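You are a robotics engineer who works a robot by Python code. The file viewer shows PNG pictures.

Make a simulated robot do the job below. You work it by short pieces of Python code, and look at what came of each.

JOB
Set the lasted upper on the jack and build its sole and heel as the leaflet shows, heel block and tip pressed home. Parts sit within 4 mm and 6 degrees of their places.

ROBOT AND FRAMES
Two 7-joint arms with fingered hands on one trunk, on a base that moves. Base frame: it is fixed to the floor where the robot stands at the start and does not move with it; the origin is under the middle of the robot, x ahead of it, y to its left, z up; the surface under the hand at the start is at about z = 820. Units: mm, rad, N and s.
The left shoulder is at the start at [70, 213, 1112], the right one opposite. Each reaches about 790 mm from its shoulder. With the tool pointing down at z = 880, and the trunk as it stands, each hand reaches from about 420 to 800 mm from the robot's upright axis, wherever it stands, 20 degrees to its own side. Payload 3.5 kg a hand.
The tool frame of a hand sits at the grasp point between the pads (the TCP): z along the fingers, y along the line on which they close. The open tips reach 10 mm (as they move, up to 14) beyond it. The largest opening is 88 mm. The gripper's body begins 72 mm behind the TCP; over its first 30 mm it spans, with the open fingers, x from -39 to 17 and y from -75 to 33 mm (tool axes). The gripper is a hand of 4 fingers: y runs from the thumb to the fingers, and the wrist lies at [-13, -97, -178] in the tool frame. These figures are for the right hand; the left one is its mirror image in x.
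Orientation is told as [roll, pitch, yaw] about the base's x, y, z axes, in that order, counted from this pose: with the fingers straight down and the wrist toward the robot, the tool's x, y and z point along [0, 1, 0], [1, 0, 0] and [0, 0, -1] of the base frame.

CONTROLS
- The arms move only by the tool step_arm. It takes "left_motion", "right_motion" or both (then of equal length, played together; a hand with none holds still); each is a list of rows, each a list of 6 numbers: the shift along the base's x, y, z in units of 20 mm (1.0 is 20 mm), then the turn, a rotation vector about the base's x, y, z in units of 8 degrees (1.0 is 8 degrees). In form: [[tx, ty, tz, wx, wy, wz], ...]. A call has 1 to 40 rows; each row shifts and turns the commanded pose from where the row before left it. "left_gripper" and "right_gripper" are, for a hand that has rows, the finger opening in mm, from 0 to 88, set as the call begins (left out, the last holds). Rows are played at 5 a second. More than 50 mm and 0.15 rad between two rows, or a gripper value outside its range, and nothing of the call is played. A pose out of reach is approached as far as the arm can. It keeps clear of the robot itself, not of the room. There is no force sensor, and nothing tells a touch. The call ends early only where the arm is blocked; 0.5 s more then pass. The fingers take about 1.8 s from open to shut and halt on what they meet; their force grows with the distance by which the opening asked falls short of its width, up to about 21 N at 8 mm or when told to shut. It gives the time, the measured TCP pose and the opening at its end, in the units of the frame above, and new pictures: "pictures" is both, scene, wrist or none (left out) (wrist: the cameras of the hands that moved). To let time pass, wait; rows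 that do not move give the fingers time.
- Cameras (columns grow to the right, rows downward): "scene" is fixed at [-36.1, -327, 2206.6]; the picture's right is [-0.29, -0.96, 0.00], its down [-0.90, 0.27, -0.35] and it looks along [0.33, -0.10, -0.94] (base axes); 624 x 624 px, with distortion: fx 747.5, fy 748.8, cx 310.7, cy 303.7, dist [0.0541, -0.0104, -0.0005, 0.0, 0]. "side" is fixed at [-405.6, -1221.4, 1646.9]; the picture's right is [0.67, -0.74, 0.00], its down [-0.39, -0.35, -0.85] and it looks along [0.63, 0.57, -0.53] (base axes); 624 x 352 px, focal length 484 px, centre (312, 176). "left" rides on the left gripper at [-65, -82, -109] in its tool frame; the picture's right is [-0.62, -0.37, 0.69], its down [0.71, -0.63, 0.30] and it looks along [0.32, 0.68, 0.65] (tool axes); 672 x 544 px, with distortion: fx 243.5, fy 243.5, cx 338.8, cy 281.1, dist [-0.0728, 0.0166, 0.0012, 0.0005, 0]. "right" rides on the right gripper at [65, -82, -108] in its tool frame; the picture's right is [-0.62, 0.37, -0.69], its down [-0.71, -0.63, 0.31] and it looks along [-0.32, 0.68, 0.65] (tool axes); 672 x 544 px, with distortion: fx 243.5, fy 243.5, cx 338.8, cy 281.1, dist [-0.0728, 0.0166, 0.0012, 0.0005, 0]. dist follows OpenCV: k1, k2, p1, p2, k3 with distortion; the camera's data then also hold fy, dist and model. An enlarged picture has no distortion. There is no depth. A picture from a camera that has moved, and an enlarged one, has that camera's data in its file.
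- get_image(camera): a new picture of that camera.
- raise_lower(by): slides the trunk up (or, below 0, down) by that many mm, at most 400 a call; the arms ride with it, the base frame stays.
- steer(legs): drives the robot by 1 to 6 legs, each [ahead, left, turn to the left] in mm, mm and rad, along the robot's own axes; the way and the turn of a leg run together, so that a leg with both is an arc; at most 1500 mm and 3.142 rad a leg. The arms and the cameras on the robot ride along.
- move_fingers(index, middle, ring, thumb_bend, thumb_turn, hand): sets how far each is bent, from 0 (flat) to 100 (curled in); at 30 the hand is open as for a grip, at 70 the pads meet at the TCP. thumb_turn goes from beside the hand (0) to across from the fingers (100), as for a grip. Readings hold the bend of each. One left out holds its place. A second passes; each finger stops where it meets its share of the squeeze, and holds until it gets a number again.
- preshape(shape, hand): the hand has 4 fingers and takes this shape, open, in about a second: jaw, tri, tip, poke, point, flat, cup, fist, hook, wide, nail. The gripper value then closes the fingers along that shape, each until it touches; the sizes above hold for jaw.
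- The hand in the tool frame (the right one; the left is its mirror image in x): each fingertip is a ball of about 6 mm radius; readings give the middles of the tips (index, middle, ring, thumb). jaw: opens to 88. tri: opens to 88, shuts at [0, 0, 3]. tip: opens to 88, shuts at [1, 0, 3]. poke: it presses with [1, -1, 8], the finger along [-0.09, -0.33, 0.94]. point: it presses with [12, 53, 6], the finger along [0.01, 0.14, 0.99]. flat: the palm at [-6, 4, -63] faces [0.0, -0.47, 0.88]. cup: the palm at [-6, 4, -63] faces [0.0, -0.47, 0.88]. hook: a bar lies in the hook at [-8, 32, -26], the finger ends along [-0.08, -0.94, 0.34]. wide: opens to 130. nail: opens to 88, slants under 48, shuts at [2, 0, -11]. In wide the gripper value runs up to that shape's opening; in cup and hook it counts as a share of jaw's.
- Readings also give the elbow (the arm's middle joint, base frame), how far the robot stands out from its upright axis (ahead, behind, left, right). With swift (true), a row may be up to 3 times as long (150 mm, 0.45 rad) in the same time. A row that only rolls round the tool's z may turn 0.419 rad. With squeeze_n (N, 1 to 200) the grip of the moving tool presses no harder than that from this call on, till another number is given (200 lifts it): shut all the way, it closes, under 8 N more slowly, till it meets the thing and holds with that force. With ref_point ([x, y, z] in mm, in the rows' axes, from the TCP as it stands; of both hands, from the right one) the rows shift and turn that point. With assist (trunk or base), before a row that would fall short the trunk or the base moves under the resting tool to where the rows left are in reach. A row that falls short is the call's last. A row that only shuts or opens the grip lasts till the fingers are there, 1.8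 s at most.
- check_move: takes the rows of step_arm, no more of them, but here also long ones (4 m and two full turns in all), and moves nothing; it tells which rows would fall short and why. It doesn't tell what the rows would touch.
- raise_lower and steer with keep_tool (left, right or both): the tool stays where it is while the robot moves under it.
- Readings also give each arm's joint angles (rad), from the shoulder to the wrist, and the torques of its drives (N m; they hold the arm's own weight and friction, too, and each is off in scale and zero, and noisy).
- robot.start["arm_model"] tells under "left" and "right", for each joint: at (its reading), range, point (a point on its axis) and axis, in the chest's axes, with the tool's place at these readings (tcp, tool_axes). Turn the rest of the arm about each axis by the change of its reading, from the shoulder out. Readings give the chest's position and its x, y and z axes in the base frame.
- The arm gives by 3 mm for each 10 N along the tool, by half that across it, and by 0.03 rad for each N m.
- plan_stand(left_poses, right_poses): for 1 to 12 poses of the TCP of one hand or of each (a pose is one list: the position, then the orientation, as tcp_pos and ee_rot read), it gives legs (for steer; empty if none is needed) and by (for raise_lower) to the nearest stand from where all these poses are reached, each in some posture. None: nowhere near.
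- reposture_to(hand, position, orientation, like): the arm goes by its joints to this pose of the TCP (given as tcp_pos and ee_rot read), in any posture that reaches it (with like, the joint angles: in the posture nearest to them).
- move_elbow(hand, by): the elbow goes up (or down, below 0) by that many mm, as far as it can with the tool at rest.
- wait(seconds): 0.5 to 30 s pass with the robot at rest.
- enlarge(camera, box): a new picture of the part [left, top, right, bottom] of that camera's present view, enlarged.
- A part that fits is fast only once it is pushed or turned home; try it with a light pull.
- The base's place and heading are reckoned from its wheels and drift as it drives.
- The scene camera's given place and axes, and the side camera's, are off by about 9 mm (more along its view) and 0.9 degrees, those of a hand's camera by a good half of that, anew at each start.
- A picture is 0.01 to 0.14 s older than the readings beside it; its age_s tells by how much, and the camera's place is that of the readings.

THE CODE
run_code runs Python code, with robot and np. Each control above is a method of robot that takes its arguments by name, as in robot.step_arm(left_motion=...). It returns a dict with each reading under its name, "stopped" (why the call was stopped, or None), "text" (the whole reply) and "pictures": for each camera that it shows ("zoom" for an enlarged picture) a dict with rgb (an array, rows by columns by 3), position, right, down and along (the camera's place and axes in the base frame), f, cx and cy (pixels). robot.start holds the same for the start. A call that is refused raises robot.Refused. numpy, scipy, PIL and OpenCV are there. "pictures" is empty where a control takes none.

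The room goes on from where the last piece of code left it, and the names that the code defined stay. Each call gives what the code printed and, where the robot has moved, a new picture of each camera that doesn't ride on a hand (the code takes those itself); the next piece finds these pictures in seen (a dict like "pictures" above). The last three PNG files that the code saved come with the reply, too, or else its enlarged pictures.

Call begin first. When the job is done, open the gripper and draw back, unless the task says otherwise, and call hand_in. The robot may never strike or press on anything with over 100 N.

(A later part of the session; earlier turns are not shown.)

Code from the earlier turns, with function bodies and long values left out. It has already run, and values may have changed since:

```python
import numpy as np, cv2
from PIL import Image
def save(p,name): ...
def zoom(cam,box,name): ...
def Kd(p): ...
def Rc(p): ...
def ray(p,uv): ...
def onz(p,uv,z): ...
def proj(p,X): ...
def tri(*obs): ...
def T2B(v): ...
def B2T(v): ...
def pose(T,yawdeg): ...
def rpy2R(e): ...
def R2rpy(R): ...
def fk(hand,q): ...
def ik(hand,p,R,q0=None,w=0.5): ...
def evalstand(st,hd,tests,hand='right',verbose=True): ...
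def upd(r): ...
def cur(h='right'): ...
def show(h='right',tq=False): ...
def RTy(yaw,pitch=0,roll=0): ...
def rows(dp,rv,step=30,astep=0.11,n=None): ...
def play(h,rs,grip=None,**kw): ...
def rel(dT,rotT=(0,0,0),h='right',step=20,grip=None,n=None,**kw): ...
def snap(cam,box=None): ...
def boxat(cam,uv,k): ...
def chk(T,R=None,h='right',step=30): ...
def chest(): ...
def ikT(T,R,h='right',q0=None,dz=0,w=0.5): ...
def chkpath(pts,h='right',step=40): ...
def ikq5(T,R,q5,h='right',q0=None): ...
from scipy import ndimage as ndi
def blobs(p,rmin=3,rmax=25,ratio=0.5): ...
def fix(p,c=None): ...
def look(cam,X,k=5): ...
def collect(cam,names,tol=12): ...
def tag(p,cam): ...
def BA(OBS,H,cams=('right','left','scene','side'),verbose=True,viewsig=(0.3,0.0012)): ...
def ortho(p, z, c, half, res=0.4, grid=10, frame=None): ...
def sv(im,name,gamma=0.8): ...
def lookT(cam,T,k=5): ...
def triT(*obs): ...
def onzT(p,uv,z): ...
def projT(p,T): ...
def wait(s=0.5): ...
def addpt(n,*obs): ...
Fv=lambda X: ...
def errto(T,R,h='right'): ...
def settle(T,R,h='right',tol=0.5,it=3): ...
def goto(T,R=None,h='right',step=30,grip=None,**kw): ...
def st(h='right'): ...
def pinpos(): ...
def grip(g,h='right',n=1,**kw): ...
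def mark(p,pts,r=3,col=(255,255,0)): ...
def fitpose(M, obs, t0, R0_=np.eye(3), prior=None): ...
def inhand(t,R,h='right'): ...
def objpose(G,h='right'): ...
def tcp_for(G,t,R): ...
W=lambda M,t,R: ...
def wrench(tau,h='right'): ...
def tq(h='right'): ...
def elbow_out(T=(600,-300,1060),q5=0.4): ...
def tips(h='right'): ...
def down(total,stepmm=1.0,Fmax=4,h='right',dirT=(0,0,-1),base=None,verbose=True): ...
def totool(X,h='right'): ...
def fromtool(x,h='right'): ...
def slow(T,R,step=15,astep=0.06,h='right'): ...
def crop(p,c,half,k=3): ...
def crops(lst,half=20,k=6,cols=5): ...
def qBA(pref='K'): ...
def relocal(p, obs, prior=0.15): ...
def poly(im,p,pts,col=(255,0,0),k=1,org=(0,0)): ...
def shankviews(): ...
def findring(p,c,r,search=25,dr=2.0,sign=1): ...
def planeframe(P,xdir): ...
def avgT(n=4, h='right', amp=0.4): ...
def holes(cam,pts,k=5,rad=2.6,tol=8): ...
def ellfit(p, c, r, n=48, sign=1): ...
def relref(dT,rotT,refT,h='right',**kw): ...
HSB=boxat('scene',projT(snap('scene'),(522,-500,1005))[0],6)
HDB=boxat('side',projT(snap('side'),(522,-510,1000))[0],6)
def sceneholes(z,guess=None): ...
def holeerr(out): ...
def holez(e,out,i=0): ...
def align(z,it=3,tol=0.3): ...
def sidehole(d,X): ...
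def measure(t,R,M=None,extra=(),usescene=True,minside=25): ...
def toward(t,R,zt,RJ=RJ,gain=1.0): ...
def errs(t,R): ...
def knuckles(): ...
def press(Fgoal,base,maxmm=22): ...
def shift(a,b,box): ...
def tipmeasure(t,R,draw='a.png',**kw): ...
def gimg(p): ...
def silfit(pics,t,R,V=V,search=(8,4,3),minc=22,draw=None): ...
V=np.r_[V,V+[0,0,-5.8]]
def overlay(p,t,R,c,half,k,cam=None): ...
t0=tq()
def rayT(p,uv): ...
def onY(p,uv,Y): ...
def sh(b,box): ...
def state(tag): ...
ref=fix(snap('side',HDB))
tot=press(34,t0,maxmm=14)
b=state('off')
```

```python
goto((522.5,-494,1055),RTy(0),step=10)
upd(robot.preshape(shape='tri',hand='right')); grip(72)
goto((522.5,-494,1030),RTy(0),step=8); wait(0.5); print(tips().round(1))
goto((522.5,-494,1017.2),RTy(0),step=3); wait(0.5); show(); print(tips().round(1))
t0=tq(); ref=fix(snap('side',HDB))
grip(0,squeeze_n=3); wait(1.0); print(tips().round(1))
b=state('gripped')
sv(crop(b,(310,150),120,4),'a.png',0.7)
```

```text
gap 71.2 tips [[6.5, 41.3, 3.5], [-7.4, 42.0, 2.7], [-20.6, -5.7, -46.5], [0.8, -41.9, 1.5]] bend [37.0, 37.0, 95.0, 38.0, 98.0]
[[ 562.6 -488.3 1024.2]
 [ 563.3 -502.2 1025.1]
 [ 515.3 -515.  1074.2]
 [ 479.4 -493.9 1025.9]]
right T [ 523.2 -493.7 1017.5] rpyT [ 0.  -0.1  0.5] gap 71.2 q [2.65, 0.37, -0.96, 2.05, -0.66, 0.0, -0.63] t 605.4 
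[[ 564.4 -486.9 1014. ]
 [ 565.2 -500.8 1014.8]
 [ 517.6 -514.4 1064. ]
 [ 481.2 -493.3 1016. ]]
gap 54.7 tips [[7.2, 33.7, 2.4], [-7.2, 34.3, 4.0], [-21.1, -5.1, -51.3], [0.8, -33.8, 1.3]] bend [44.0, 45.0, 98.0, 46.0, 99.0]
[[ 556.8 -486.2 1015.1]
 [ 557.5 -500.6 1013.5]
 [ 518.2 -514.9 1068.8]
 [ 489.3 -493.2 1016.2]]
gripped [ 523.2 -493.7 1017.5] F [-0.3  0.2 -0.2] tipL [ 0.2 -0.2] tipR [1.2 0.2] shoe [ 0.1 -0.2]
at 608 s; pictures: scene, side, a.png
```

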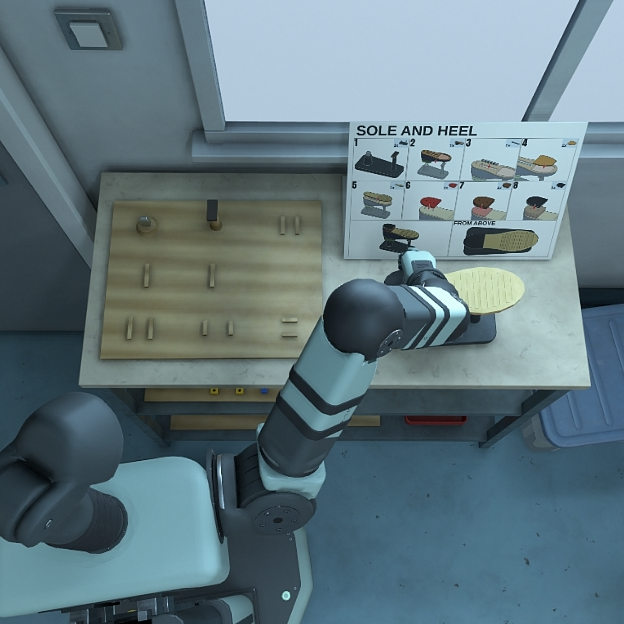

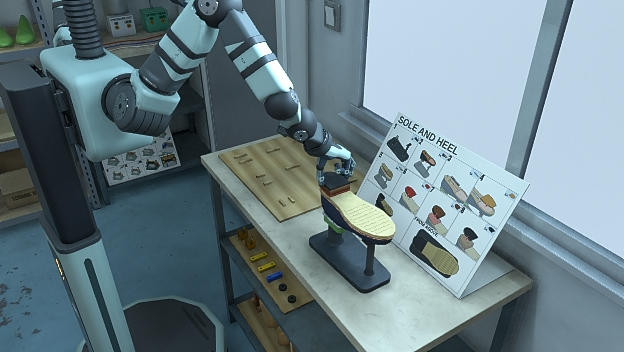

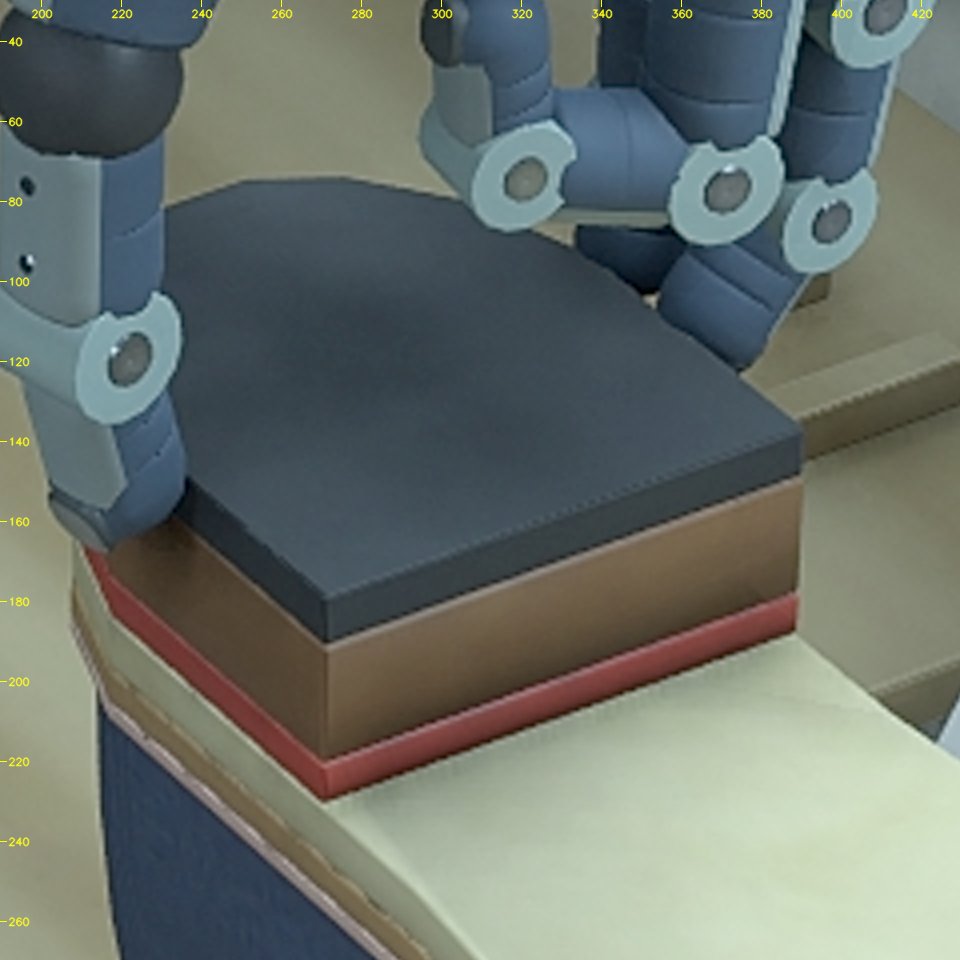

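```python
for i in range(3):
    rel((0,0,1),step=1); wait(0.5); b=state('pull%d'%i)
sv(crop(b,(310,150),120,4),'a.png',0.7)
rel((0,0,-3),step=1); wait(0.5)
grip(74); b=state('released')
rel((0,0,48),step=8); wait(0.5); b=state('up')
sv(crop(b,(310,150),120,4),'b.png',0.7)
```

```text
pull0 [ 523.2 -493.5 1019.4] F [-0.6 -0.6 -1.6] tipL [ 0.4 -0.2] tipR [1.4 0.2] shoe [ 0.4 -0.3]
pull1 [ 523.1 -493.  1022.5] F [ 0.4 -0.2  1.3] tipL [ 0.1 -0.1] tipR [ 0.1 -0.1] shoe [-0.  -0.1]
pull2 [ 522.3 -492.8 1024.3] F [ 0.9 -0.   3.1] tipL [-0.4  0.4] tipR [-0.3  0.2] shoe [-0.2  0.1]
gap 76.2 tips [[6.8, 42.9, 3.6], [-6.5, 42.6, 4.0], [-21.7, -6.6, -46.3], [0.1, -43.3, 2.7]] bend [36.0, 36.0, 95.0, 35.0, 98.0]
released [ 523.3 -494.1 1018. ] F [ 0.1  0.1 -0.5] tipL [ 0.3 -0.2] tipR [ 0.8 -0.2] shoe [ 0.6 -0.1]
up [ 522.5 -493.9 1067.3] F [-0.9  0.4  0.9] tipL [ 0.1 -0.3] tipR [0.6 0. ] shoe [ 0.6 -0. ]
at 618 s; pictures: scene, side, a.png, b.png
```

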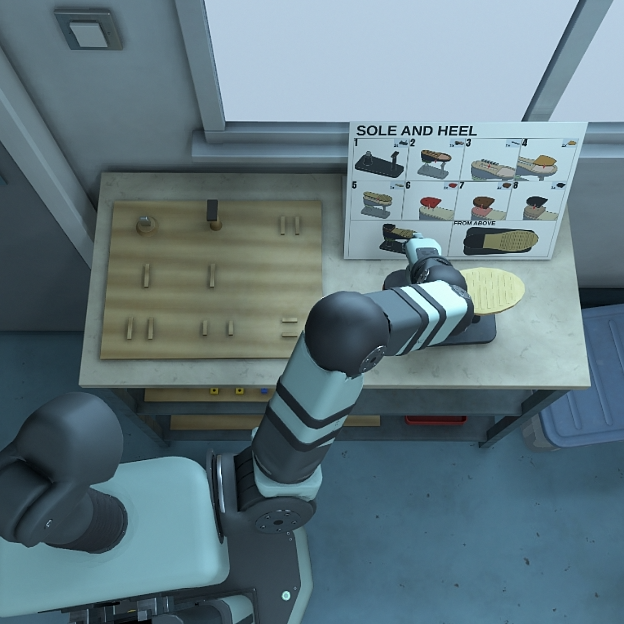

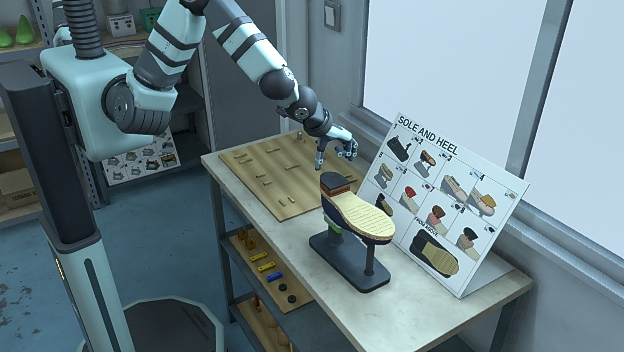

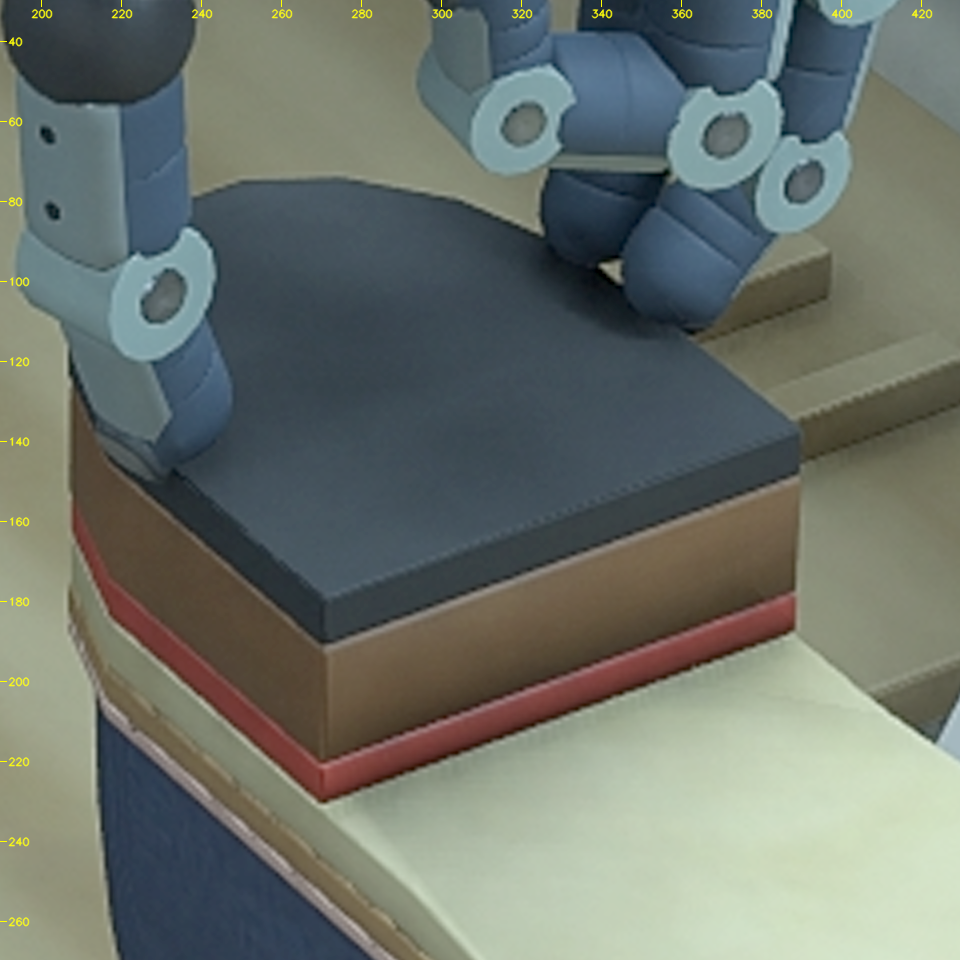

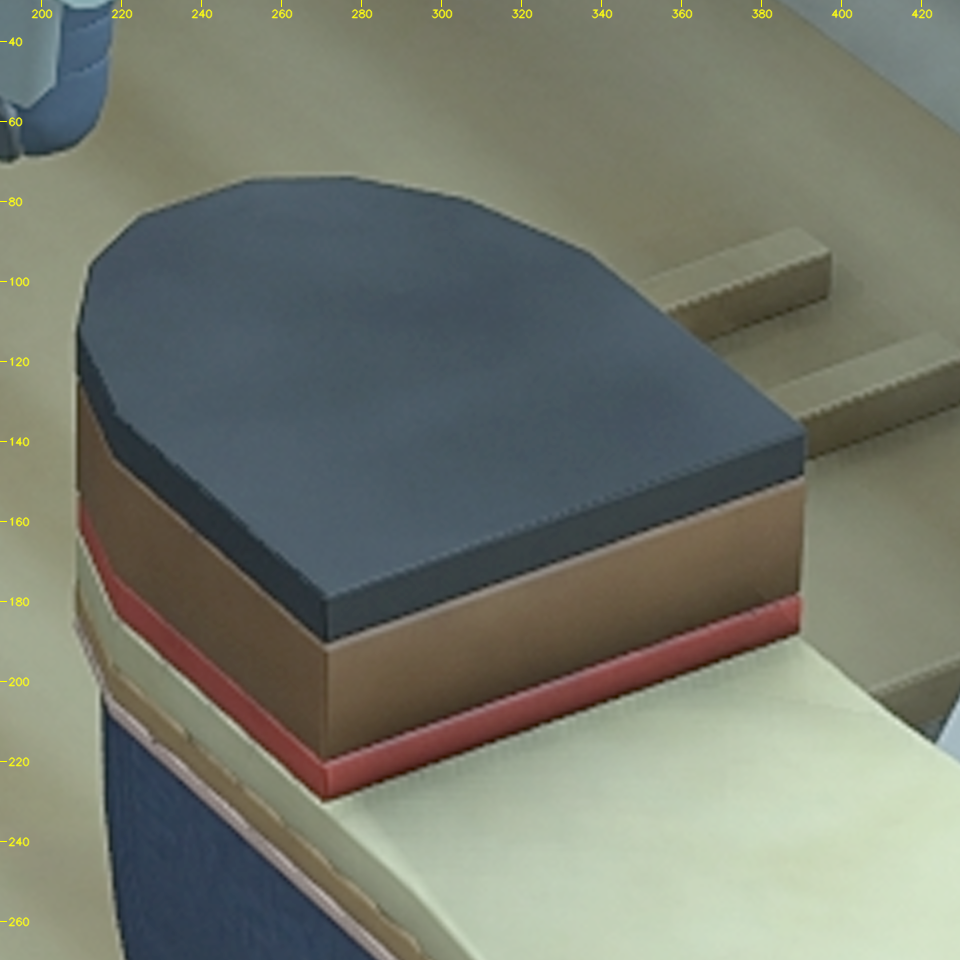

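```python
upd(robot.preshape(shape='jaw',hand='right')); grip(88)
goto((520,-400,1085),RTy(0),step=15)
goto((500,-300,1110),RTy(0),step=20); wait(0.5); show()
p=snap('side',(280,150,430,300)); sv(cv2.resize(p['rgb'],None,fx=2,fy=2,interpolation=cv2.INTER_CUBIC),'a.png',0.75)
p=snap('scene',(370,205,550,385)); sv(cv2.resize(p['rgb'],None,fx=1.6,fy=1.6,interpolation=cv2.INTER_CUBIC),'b.png',0.8)
p=snap('scene',(340,70,595,325)); sv(cv2.resize(p['rgb'],None,fx=2,fy=2,interpolation=cv2.INTER_CUBIC),'c.png',0.9)
```

```text
gap 83.2 tips [[4.4, 50.8, 1.9], [-9.5, 50.0, 3.6], [-22.8, 50.8, -0.2], [0.3, -49.6, 0.6]] bend [30.0, 30.0, 30.0, 34.0, 98.0]
right T [ 498.9 -301.2 1110.3] rpyT [-0.2 -0.2 -0.1] gap 83.2 q [2.96, -0.32, -0.64, 2.44, -0.57, -0.04, -0.13] t 624.5
at 624 s; pictures: scene, side, a.png, b.png, c.png
```

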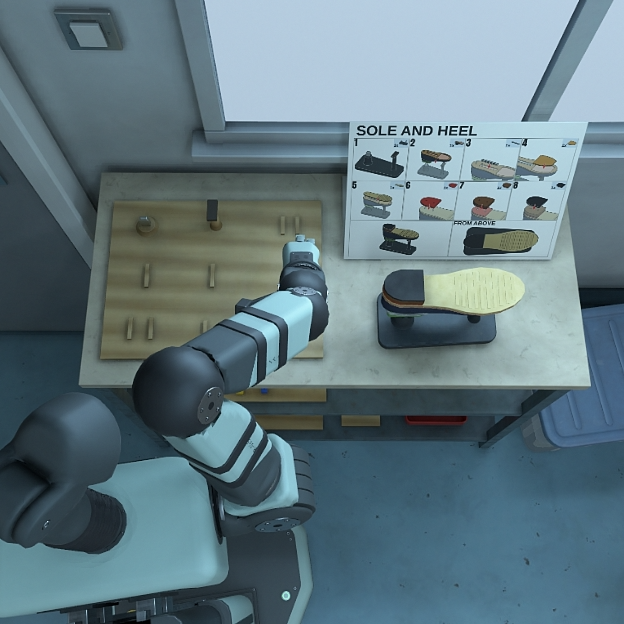

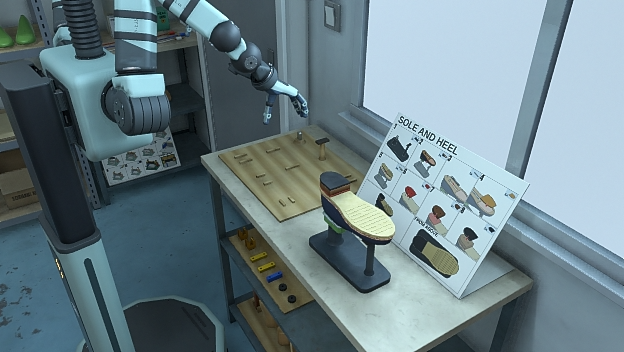

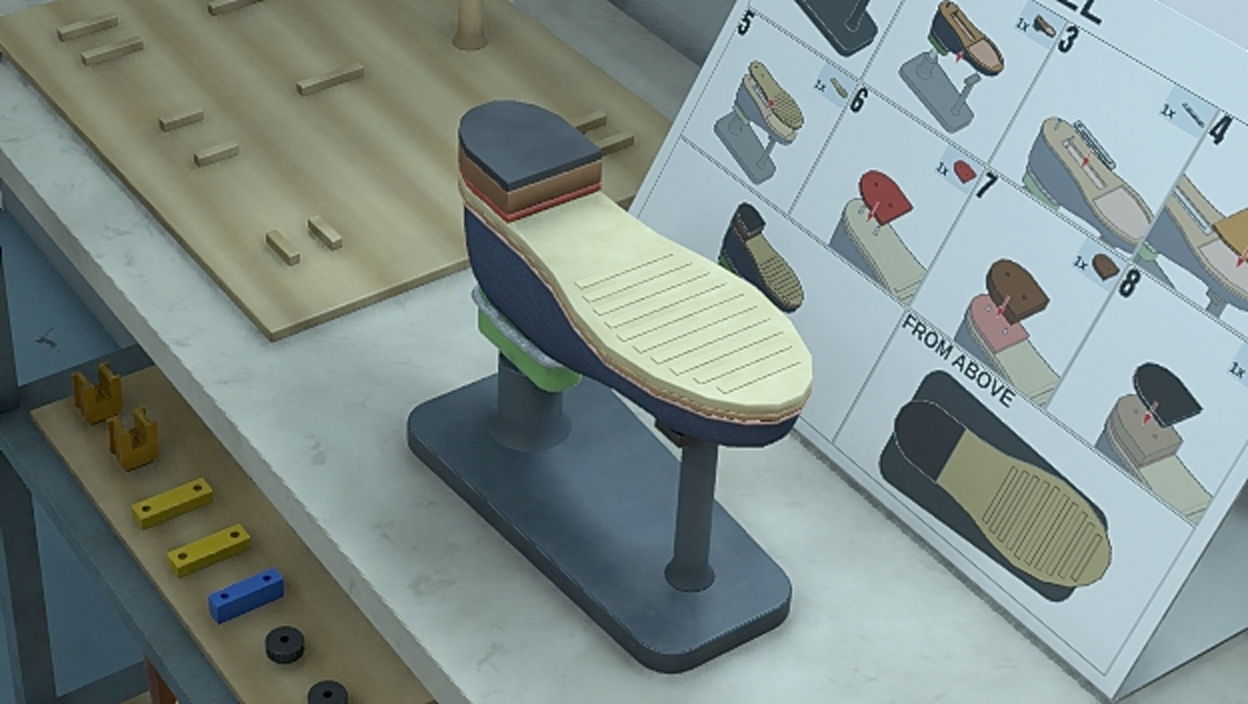

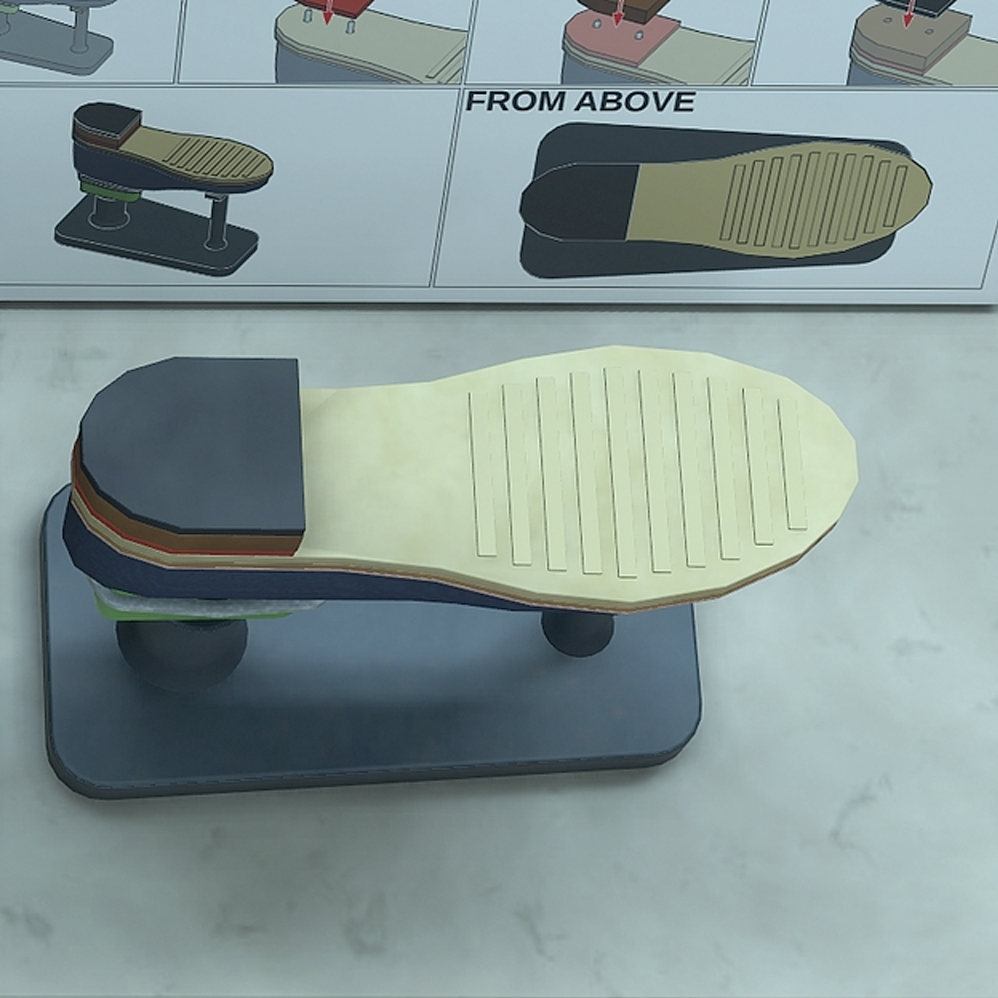

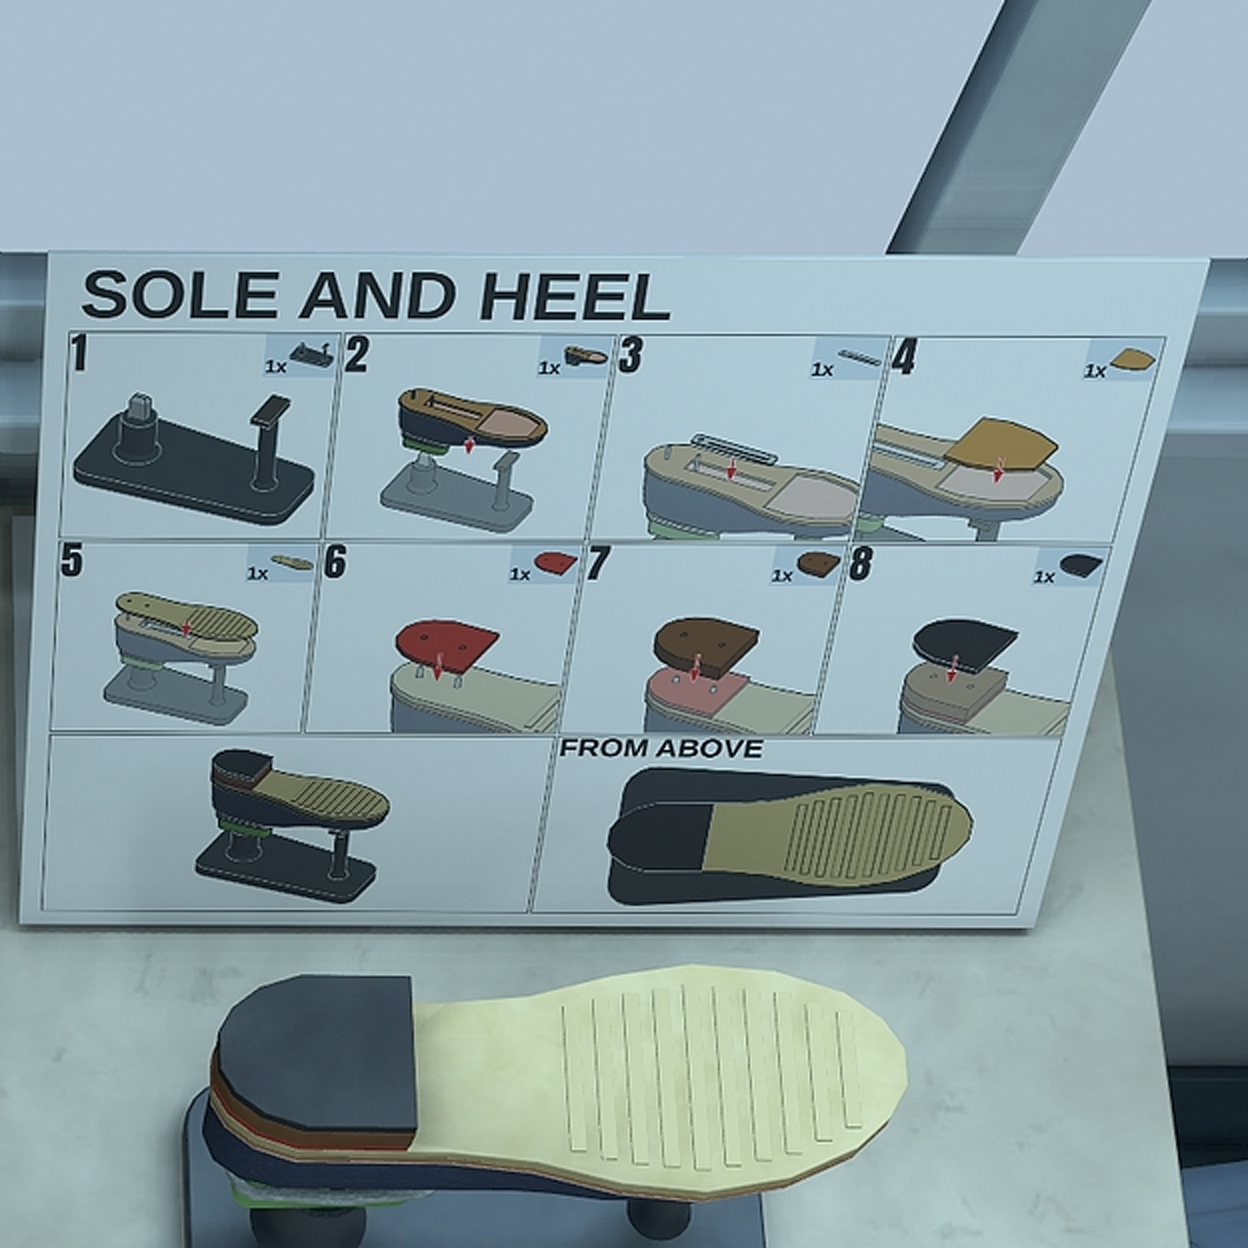

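```python
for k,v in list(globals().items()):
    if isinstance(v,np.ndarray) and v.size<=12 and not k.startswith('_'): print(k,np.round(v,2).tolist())
pa=fix(snap('scene',HSB)); pb=fix(snap('side',HDB))
t,R=silfit([pa,pb],np.array([522.1,-508.05,1016.3]),np.eye(3),V=V,search=(5,3,2))
ps=fix(snap('scene',(425,245,529,349))); sv(crop(ps,(312,312),312,2),'a.png',0.9)
pd=fix(snap('side',(300,190,404,294))); print(pd['rgb'].shape); sv(crop(pd,(312,176),312,2),'b.png',0.75)
pj=fix(snap('scene',(372,262,502,392))); sv(crop(pj,(312,312),312,2),'c.png',0.7)
```

```text
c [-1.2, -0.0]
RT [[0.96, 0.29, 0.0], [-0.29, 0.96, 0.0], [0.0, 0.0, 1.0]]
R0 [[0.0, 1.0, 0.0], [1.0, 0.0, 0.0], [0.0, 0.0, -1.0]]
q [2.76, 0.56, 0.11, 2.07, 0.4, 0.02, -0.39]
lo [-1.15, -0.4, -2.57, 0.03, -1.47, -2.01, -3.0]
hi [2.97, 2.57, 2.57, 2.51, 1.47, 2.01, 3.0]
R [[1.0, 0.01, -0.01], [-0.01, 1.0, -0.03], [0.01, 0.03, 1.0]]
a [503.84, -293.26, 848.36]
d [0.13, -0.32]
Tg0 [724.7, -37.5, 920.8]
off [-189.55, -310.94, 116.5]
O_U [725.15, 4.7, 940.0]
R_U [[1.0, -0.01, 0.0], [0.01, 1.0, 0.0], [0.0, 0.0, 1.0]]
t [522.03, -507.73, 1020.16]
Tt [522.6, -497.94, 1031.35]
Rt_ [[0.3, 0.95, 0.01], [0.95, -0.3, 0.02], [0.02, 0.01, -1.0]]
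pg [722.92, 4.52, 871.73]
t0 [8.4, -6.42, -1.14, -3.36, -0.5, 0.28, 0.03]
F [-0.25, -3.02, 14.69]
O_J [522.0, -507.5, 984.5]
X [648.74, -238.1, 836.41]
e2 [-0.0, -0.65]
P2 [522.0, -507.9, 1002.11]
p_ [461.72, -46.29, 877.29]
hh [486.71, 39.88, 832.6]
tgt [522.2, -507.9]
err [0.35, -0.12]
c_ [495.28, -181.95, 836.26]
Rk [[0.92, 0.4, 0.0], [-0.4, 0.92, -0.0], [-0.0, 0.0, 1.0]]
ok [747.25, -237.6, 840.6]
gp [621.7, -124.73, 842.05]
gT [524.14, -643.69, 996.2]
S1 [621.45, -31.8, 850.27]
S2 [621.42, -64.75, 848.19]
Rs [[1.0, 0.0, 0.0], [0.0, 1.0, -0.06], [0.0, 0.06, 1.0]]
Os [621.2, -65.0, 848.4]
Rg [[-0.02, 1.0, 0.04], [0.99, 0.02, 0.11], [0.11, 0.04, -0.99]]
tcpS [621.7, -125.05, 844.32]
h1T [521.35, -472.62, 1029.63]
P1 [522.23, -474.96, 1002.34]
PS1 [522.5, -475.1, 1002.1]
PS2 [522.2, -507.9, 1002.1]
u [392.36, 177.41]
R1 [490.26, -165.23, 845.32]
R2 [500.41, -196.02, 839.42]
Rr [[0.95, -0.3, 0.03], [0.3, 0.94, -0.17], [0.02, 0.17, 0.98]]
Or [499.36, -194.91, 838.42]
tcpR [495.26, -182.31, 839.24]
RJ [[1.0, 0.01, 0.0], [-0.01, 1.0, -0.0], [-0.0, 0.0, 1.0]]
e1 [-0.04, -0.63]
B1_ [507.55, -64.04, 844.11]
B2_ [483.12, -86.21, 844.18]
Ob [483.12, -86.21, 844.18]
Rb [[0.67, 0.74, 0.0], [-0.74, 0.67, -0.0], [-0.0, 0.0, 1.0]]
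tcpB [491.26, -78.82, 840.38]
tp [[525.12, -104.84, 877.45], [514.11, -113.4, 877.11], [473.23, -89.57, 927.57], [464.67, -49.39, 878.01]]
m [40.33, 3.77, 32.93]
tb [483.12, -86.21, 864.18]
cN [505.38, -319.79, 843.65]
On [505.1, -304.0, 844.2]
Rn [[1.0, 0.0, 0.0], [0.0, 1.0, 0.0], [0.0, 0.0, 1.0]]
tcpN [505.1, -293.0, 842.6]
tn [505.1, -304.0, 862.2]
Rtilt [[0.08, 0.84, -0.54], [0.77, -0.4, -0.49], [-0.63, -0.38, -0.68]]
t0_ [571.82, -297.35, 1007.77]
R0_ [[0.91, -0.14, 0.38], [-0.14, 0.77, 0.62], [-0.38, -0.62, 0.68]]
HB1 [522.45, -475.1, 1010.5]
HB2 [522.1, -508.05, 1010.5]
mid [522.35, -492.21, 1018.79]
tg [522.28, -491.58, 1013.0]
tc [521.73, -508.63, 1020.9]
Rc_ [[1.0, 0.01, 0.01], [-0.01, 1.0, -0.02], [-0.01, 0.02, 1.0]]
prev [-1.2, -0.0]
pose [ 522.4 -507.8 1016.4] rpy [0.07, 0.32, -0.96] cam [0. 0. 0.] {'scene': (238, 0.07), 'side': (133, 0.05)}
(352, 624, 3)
at 624 s; pictures: a.png, b.png, c.png
```

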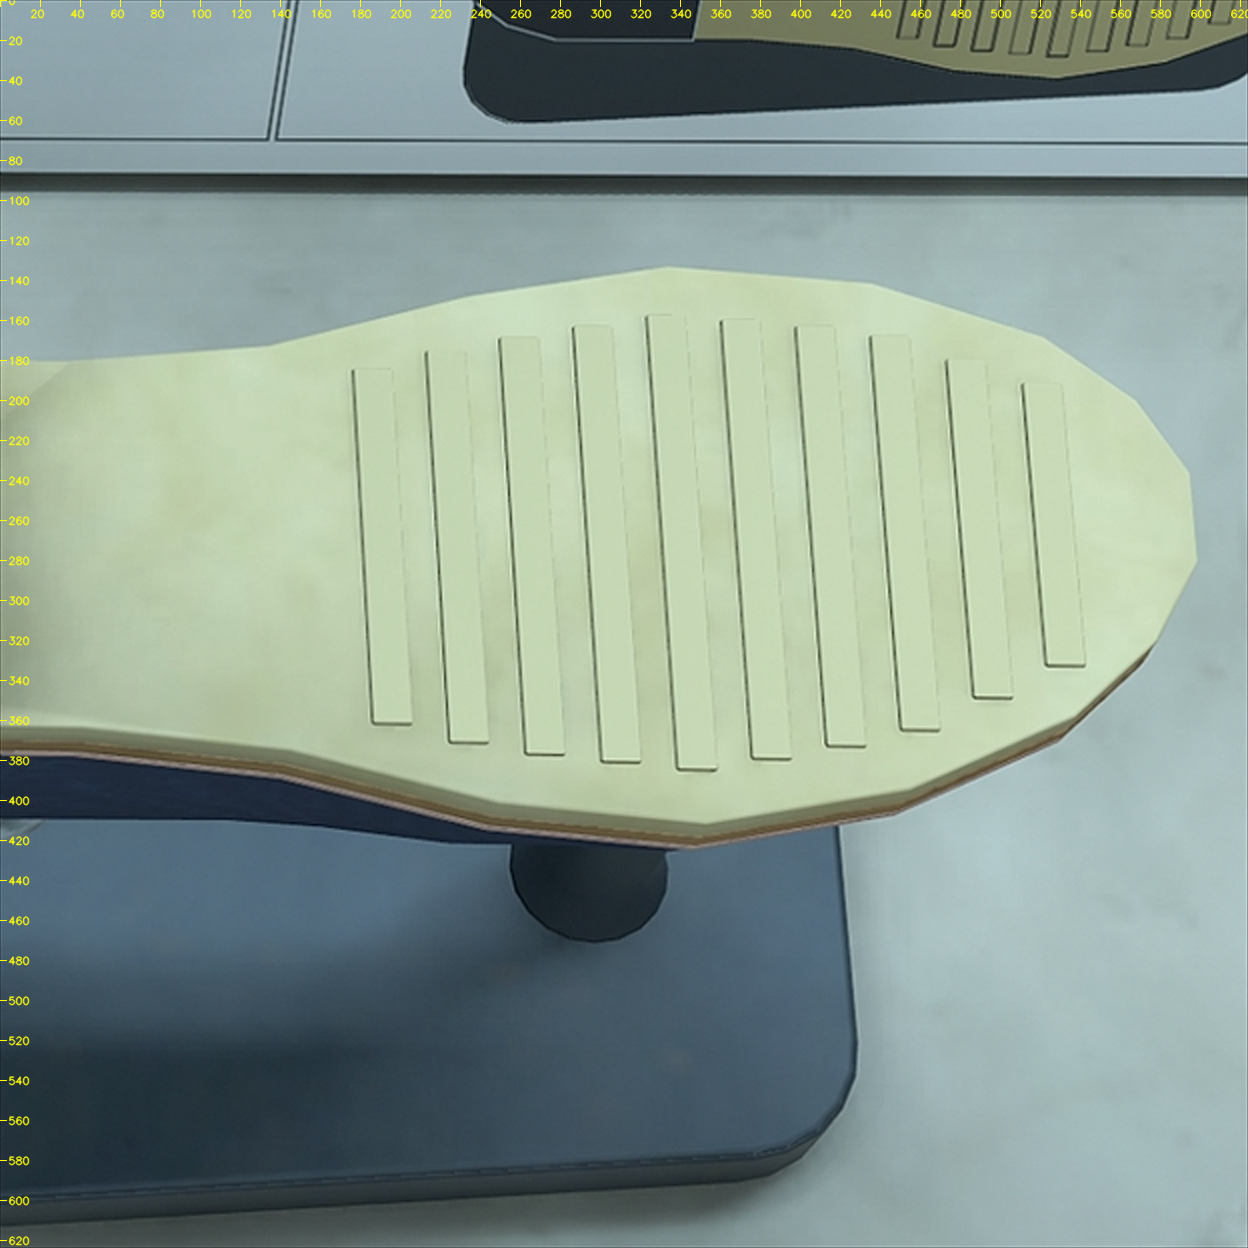

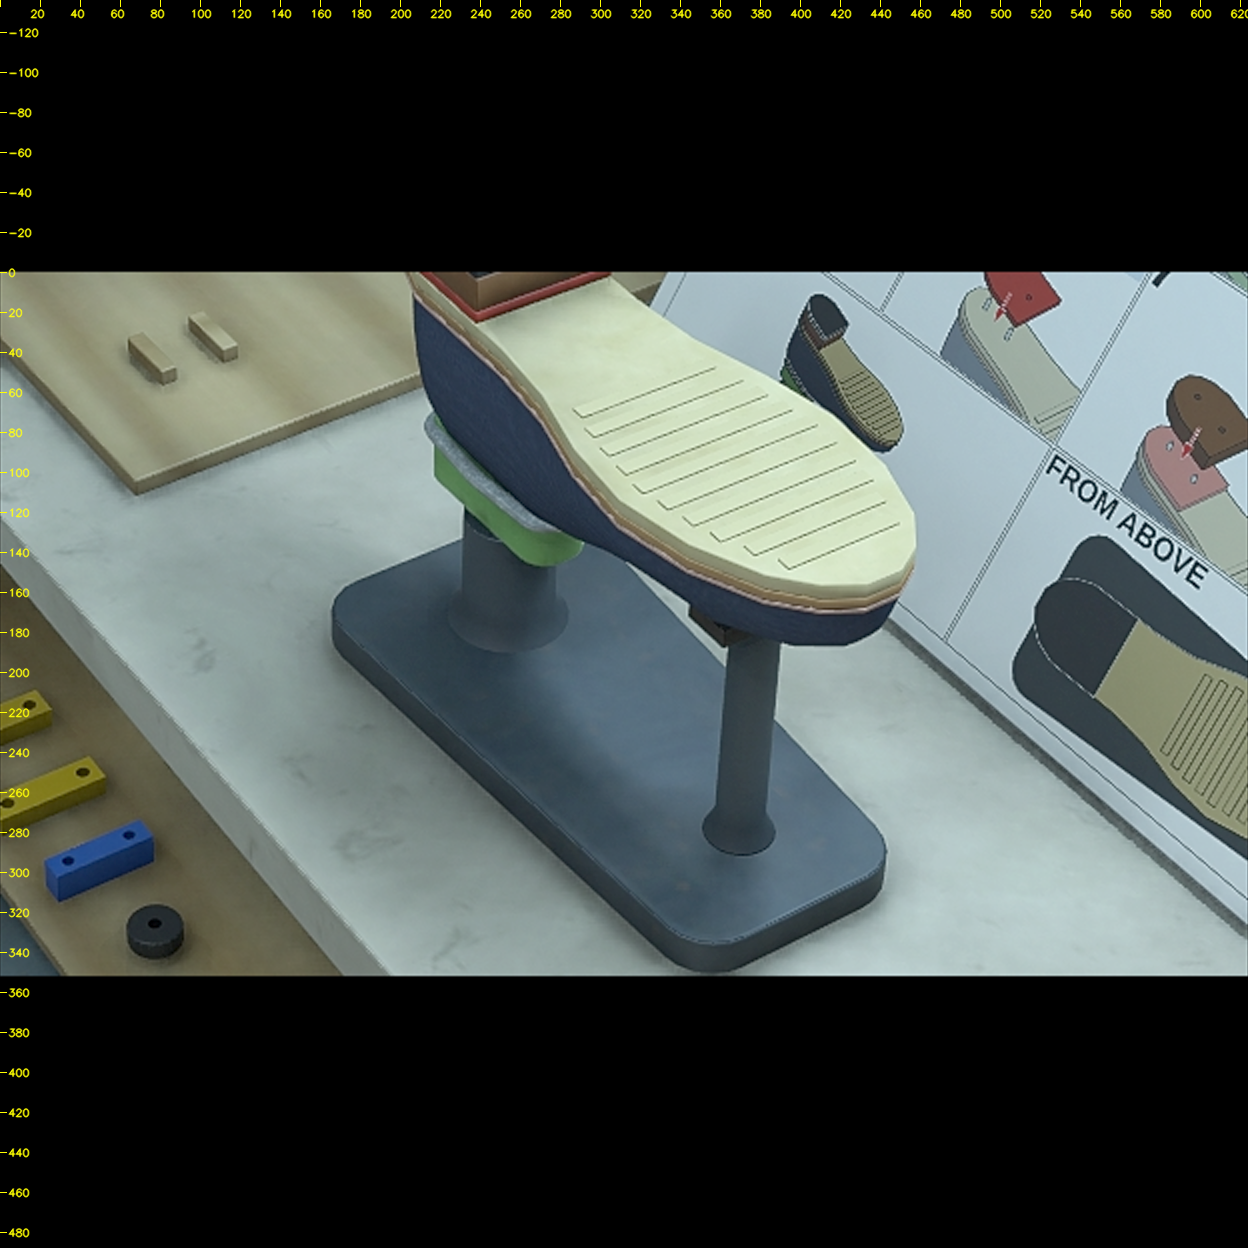

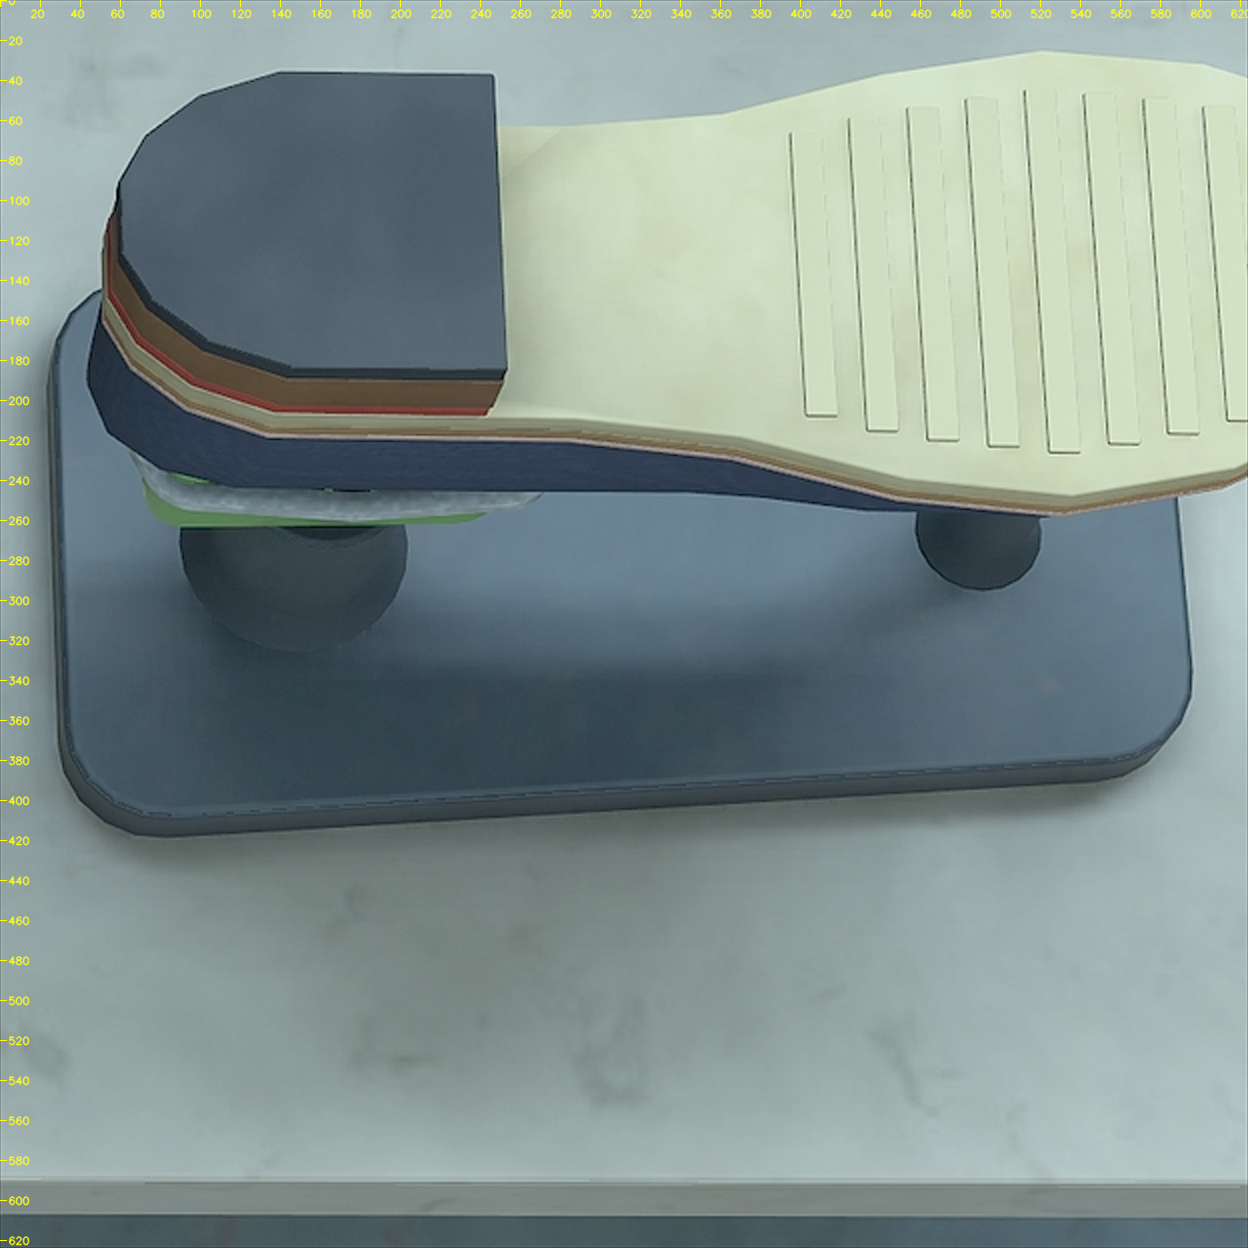

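```python
def tri2(*a):
    A=np.zeros((3,3)); bb=np.zeros(3)
    for p,uv in a:
        o,d=rayT(p,uv); d=d/np.linalg.norm(d); M=np.eye(3)-np.outer(d,d); A+=M; bb+=M@o
    return np.linalg.solve(A,bb)
def onZ(p,uv,z):
    o,d=rayT(p,uv); return o+d*(z-o[2])/d[2]
J1=tri2((pj,(146.5,272)),(pd,(254,171))); J2=tri2((pj,(489,265.5)),(pd,(369,279)))
print('posts',J1.round(2).tolist(),J2.round(2).tolist())
zb=(J1[2]+J2[2])/2
J1=onZ(pj,(146.5,272),zb); J2=onZ(pj,(489,265.5),zb); print(J1.round(2).tolist(),J2.round(2).tolist(),'jack yaw',np.degrees(np.arctan2(-(J1[0]-J2[0]),J1[1]-J2[1])).round(2))
Ta=tri2((ps,(541.5,332.5)),(pd,(394.5,148))); print('bar corner',Ta.round(1))
z=Ta[2]
mids=[(onZ(ps,a,z)+onZ(ps,b_,z))/2 for a,b_ in [((176,184),(186,361)),((323,157),(339,384)),((511,191),(523,332))]]
toe=(onZ(ps,(594,236),z-0.6)+onZ(ps,(598,280),z-0.6))/2
ax=lambda Y: J1[0]+(J2[0]-J1[0])*(Y-J1[1])/(J2[1]-J1[1])
for m_ in [t+R@[0,33,0],t]+mids+[toe]: print(m_.round(1),'off jack axis',round(m_[0]-ax(m_[1]),2))
print('shoe yaw',np.degrees(np.arctan2(-(t[0]-toe[0]),t[1]-toe[1])).round(2))
```

```text
posts [522.15, -507.77, 835.66] [524.18, -647.46, 835.94]
[522.15, -507.77, 835.8] [524.43, -647.58, 835.8] jack yaw 0.93
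bar corner [ 502.4 -685.8  990.9]
[ 522.9 -474.9 1016.4] off jack axis 1.3
[ 522.4 -507.8 1016.4] off jack axis 0.2
[ 521.5 -581.9  990.9] off jack axis -1.81
[ 522.1 -625.9  990.9] off jack axis -1.93
[ 524.6 -680.7  990.9] off jack axis -0.39
[ 525.7 -704.2  990.3] off jack axis 0.36
shoe yaw 0.98
at 624 s; pictures: none, as the robot has not moved
```

```python
def yawX(a,b_): d=a-b_; return np.degrees(np.arctan2(d[1],d[0])).round(2)
pairs=[((134,173),(145,375)),((233,148),(249,401)),((334,133),(352,411)),((435,141),(452,395)),((521,168),(535,358)),((567,199),(579,320)),((594,236),(598,280))]
for a,b_ in pairs:
    A,B=onZ(ps,a,990.3),onZ(ps,b_,990.3); m_=(A+B)/2; print('outline',m_.round(1),'w',np.linalg.norm(A-B).round(1),'off',round(m_[0]-ax(m_[1]),2),'yaw',yawX(A,B))
def edgefit(p,a,b_,z,half=3,sign=None,ridge=False):
    g=cv2.GaussianBlur(p['rgb'].astype(np.float32).mean(2),(0,0),0.6); a=np.array(a,float); b_=np.array(b_,float); d=b_-a; L=np.linalg.norm(d); n=np.array([d[1],-d[0]])/L
    rr=np.arange(-half,half+.01,.1); P=[]
    for w in np.arange(6,L-6,2):
        c=a+d*w/L; I=ndi.map_coordinates(g,[c[1]+rr*n[1],c[0]+rr*n[0]],order=3)
        k=I.argmin() if ridge else np.abs(np.gradient(I)).argmax(); P.append(onZ(p,c+rr[k]*n,z))
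    P=np.array(P); c=P.mean(0); v=np.linalg.svd(P-c)[2][0]; return c,v
for a,b_ in [((176,184),(186,361)),((213,175),(224,370)),((249,168),(263,376)),((286,163),(301,380)),((323,157),(339,384)),((360,159),(376,379)),((397,163),(413,372)),((435,167),(450,364)),((473,179),(486,348)),((511,191),(523,332))]:
    c,v=edgefit(ps,a,b_,990.6,ridge=True); v=v*np.sign(v[0]); print('bar',c.round(1),np.degrees(np.arctan2(v[1],v[0])).round(2))
c,v=edgefit(pj,(24,185),(29,365),822); v=v*np.sign(v[0]); print('jack heel end',c.round(1),np.degrees(np.arctan2(v[1],v[0])).round(2))
c,v=edgefit(ps,(419,414),(428,520),zb); v=v*np.sign(v[0]); print('jack toe end',c.round(1),np.degrees(np.arctan2(v[1],v[0])).round(2))
c,v=edgefit(pj,(247,38),(253,184),1016.4); v=v*np.sign(v[0]); print('tip breast',c.round(1),np.degrees(np.arctan2(v[1],v[0])).round(2))
```

```text
outline [ 521.4 -569.8  990.3] w 63.4 off -1.77 yaw -0.96
outline [ 521.3 -599.5  990.3] w 79.4 off -2.37 yaw -0.93
outline [ 522.  -629.5  990.3] w 87.3 off -2.09 yaw -1.3
outline [ 523.1 -659.1  990.3] w 79.8 off -1.51 yaw -1.62
outline [ 524.4 -684.1  990.3] w 59.8 off -0.61 yaw -1.63
outline [ 525.3 -697.4  990.3] w 38.1 off 0.09 yaw -0.46
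outline [ 525.7 -704.2  990.3] w 13.9 off 0.34 yaw -1.01
bar [ 521.7 -581.9  990.6] -1.08
bar [ 521.7 -592.8  990.6] -1.06
bar [ 521.7 -603.8  990.6] -1.06
bar [ 522.  -614.8  990.6] -1.07
bar [ 522.2 -625.8  990.6] -1.09
bar [ 522.5 -636.7  990.6] -1.08
bar [ 523.1 -647.7  990.6] -1.06
bar [ 523.7 -658.7  990.6] -1.04
bar [ 524.2 -669.7  990.6] -1.02
bar [ 524.8 -680.6  990.6] -1.04
jack heel end [ 525.8 -459.7  822. ] -0.32
jack toe end [ 513.  -688.8  835.8] -0.27
tip breast [ 521.7 -523.7 1016.4] -0.84
at 624 s; pictures: none, as the robot has not moved
```

```python
wait(2.0)
a0=robot.start['pictures']; 
s1=robot.get_image(camera='scene')['pictures']['scene']['rgb']; d1=robot.get_image(camera='side')['pictures']['side']['rgb']
Image.fromarray(np.hstack([a0['scene']['rgb'],s1])).save('a.png')
if 'side' in a0: Image.fromarray(np.hstack([a0['side']['rgb'],d1])).save('b.png')
b=state('final'); show(); show('left')
```

```text
final [ 499.  -301.3 1110.2] F [-3.2  1.6  3.8] tipL [-0.1 -0.6] tipR [0.3 0. ] shoe [ 0.7 -0. ]
right T [ 499.  -301.3 1110.2] rpyT [-0.2 -0.2 -0.1] gap 83.2 q [2.96, -0.32, -0.64, 2.44, -0.57, -0.04, -0.13] t 626.5 
left T [ 484.8  197.2 1209.6] rpyT [-0.1  0.1  7.9] gap 87.6 q [2.83, 0.71, 0.91, 2.04, 1.16, -0.3, -0.33] t 626.5
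at 626 s; pictures: scene, side, a.png, b.png
```

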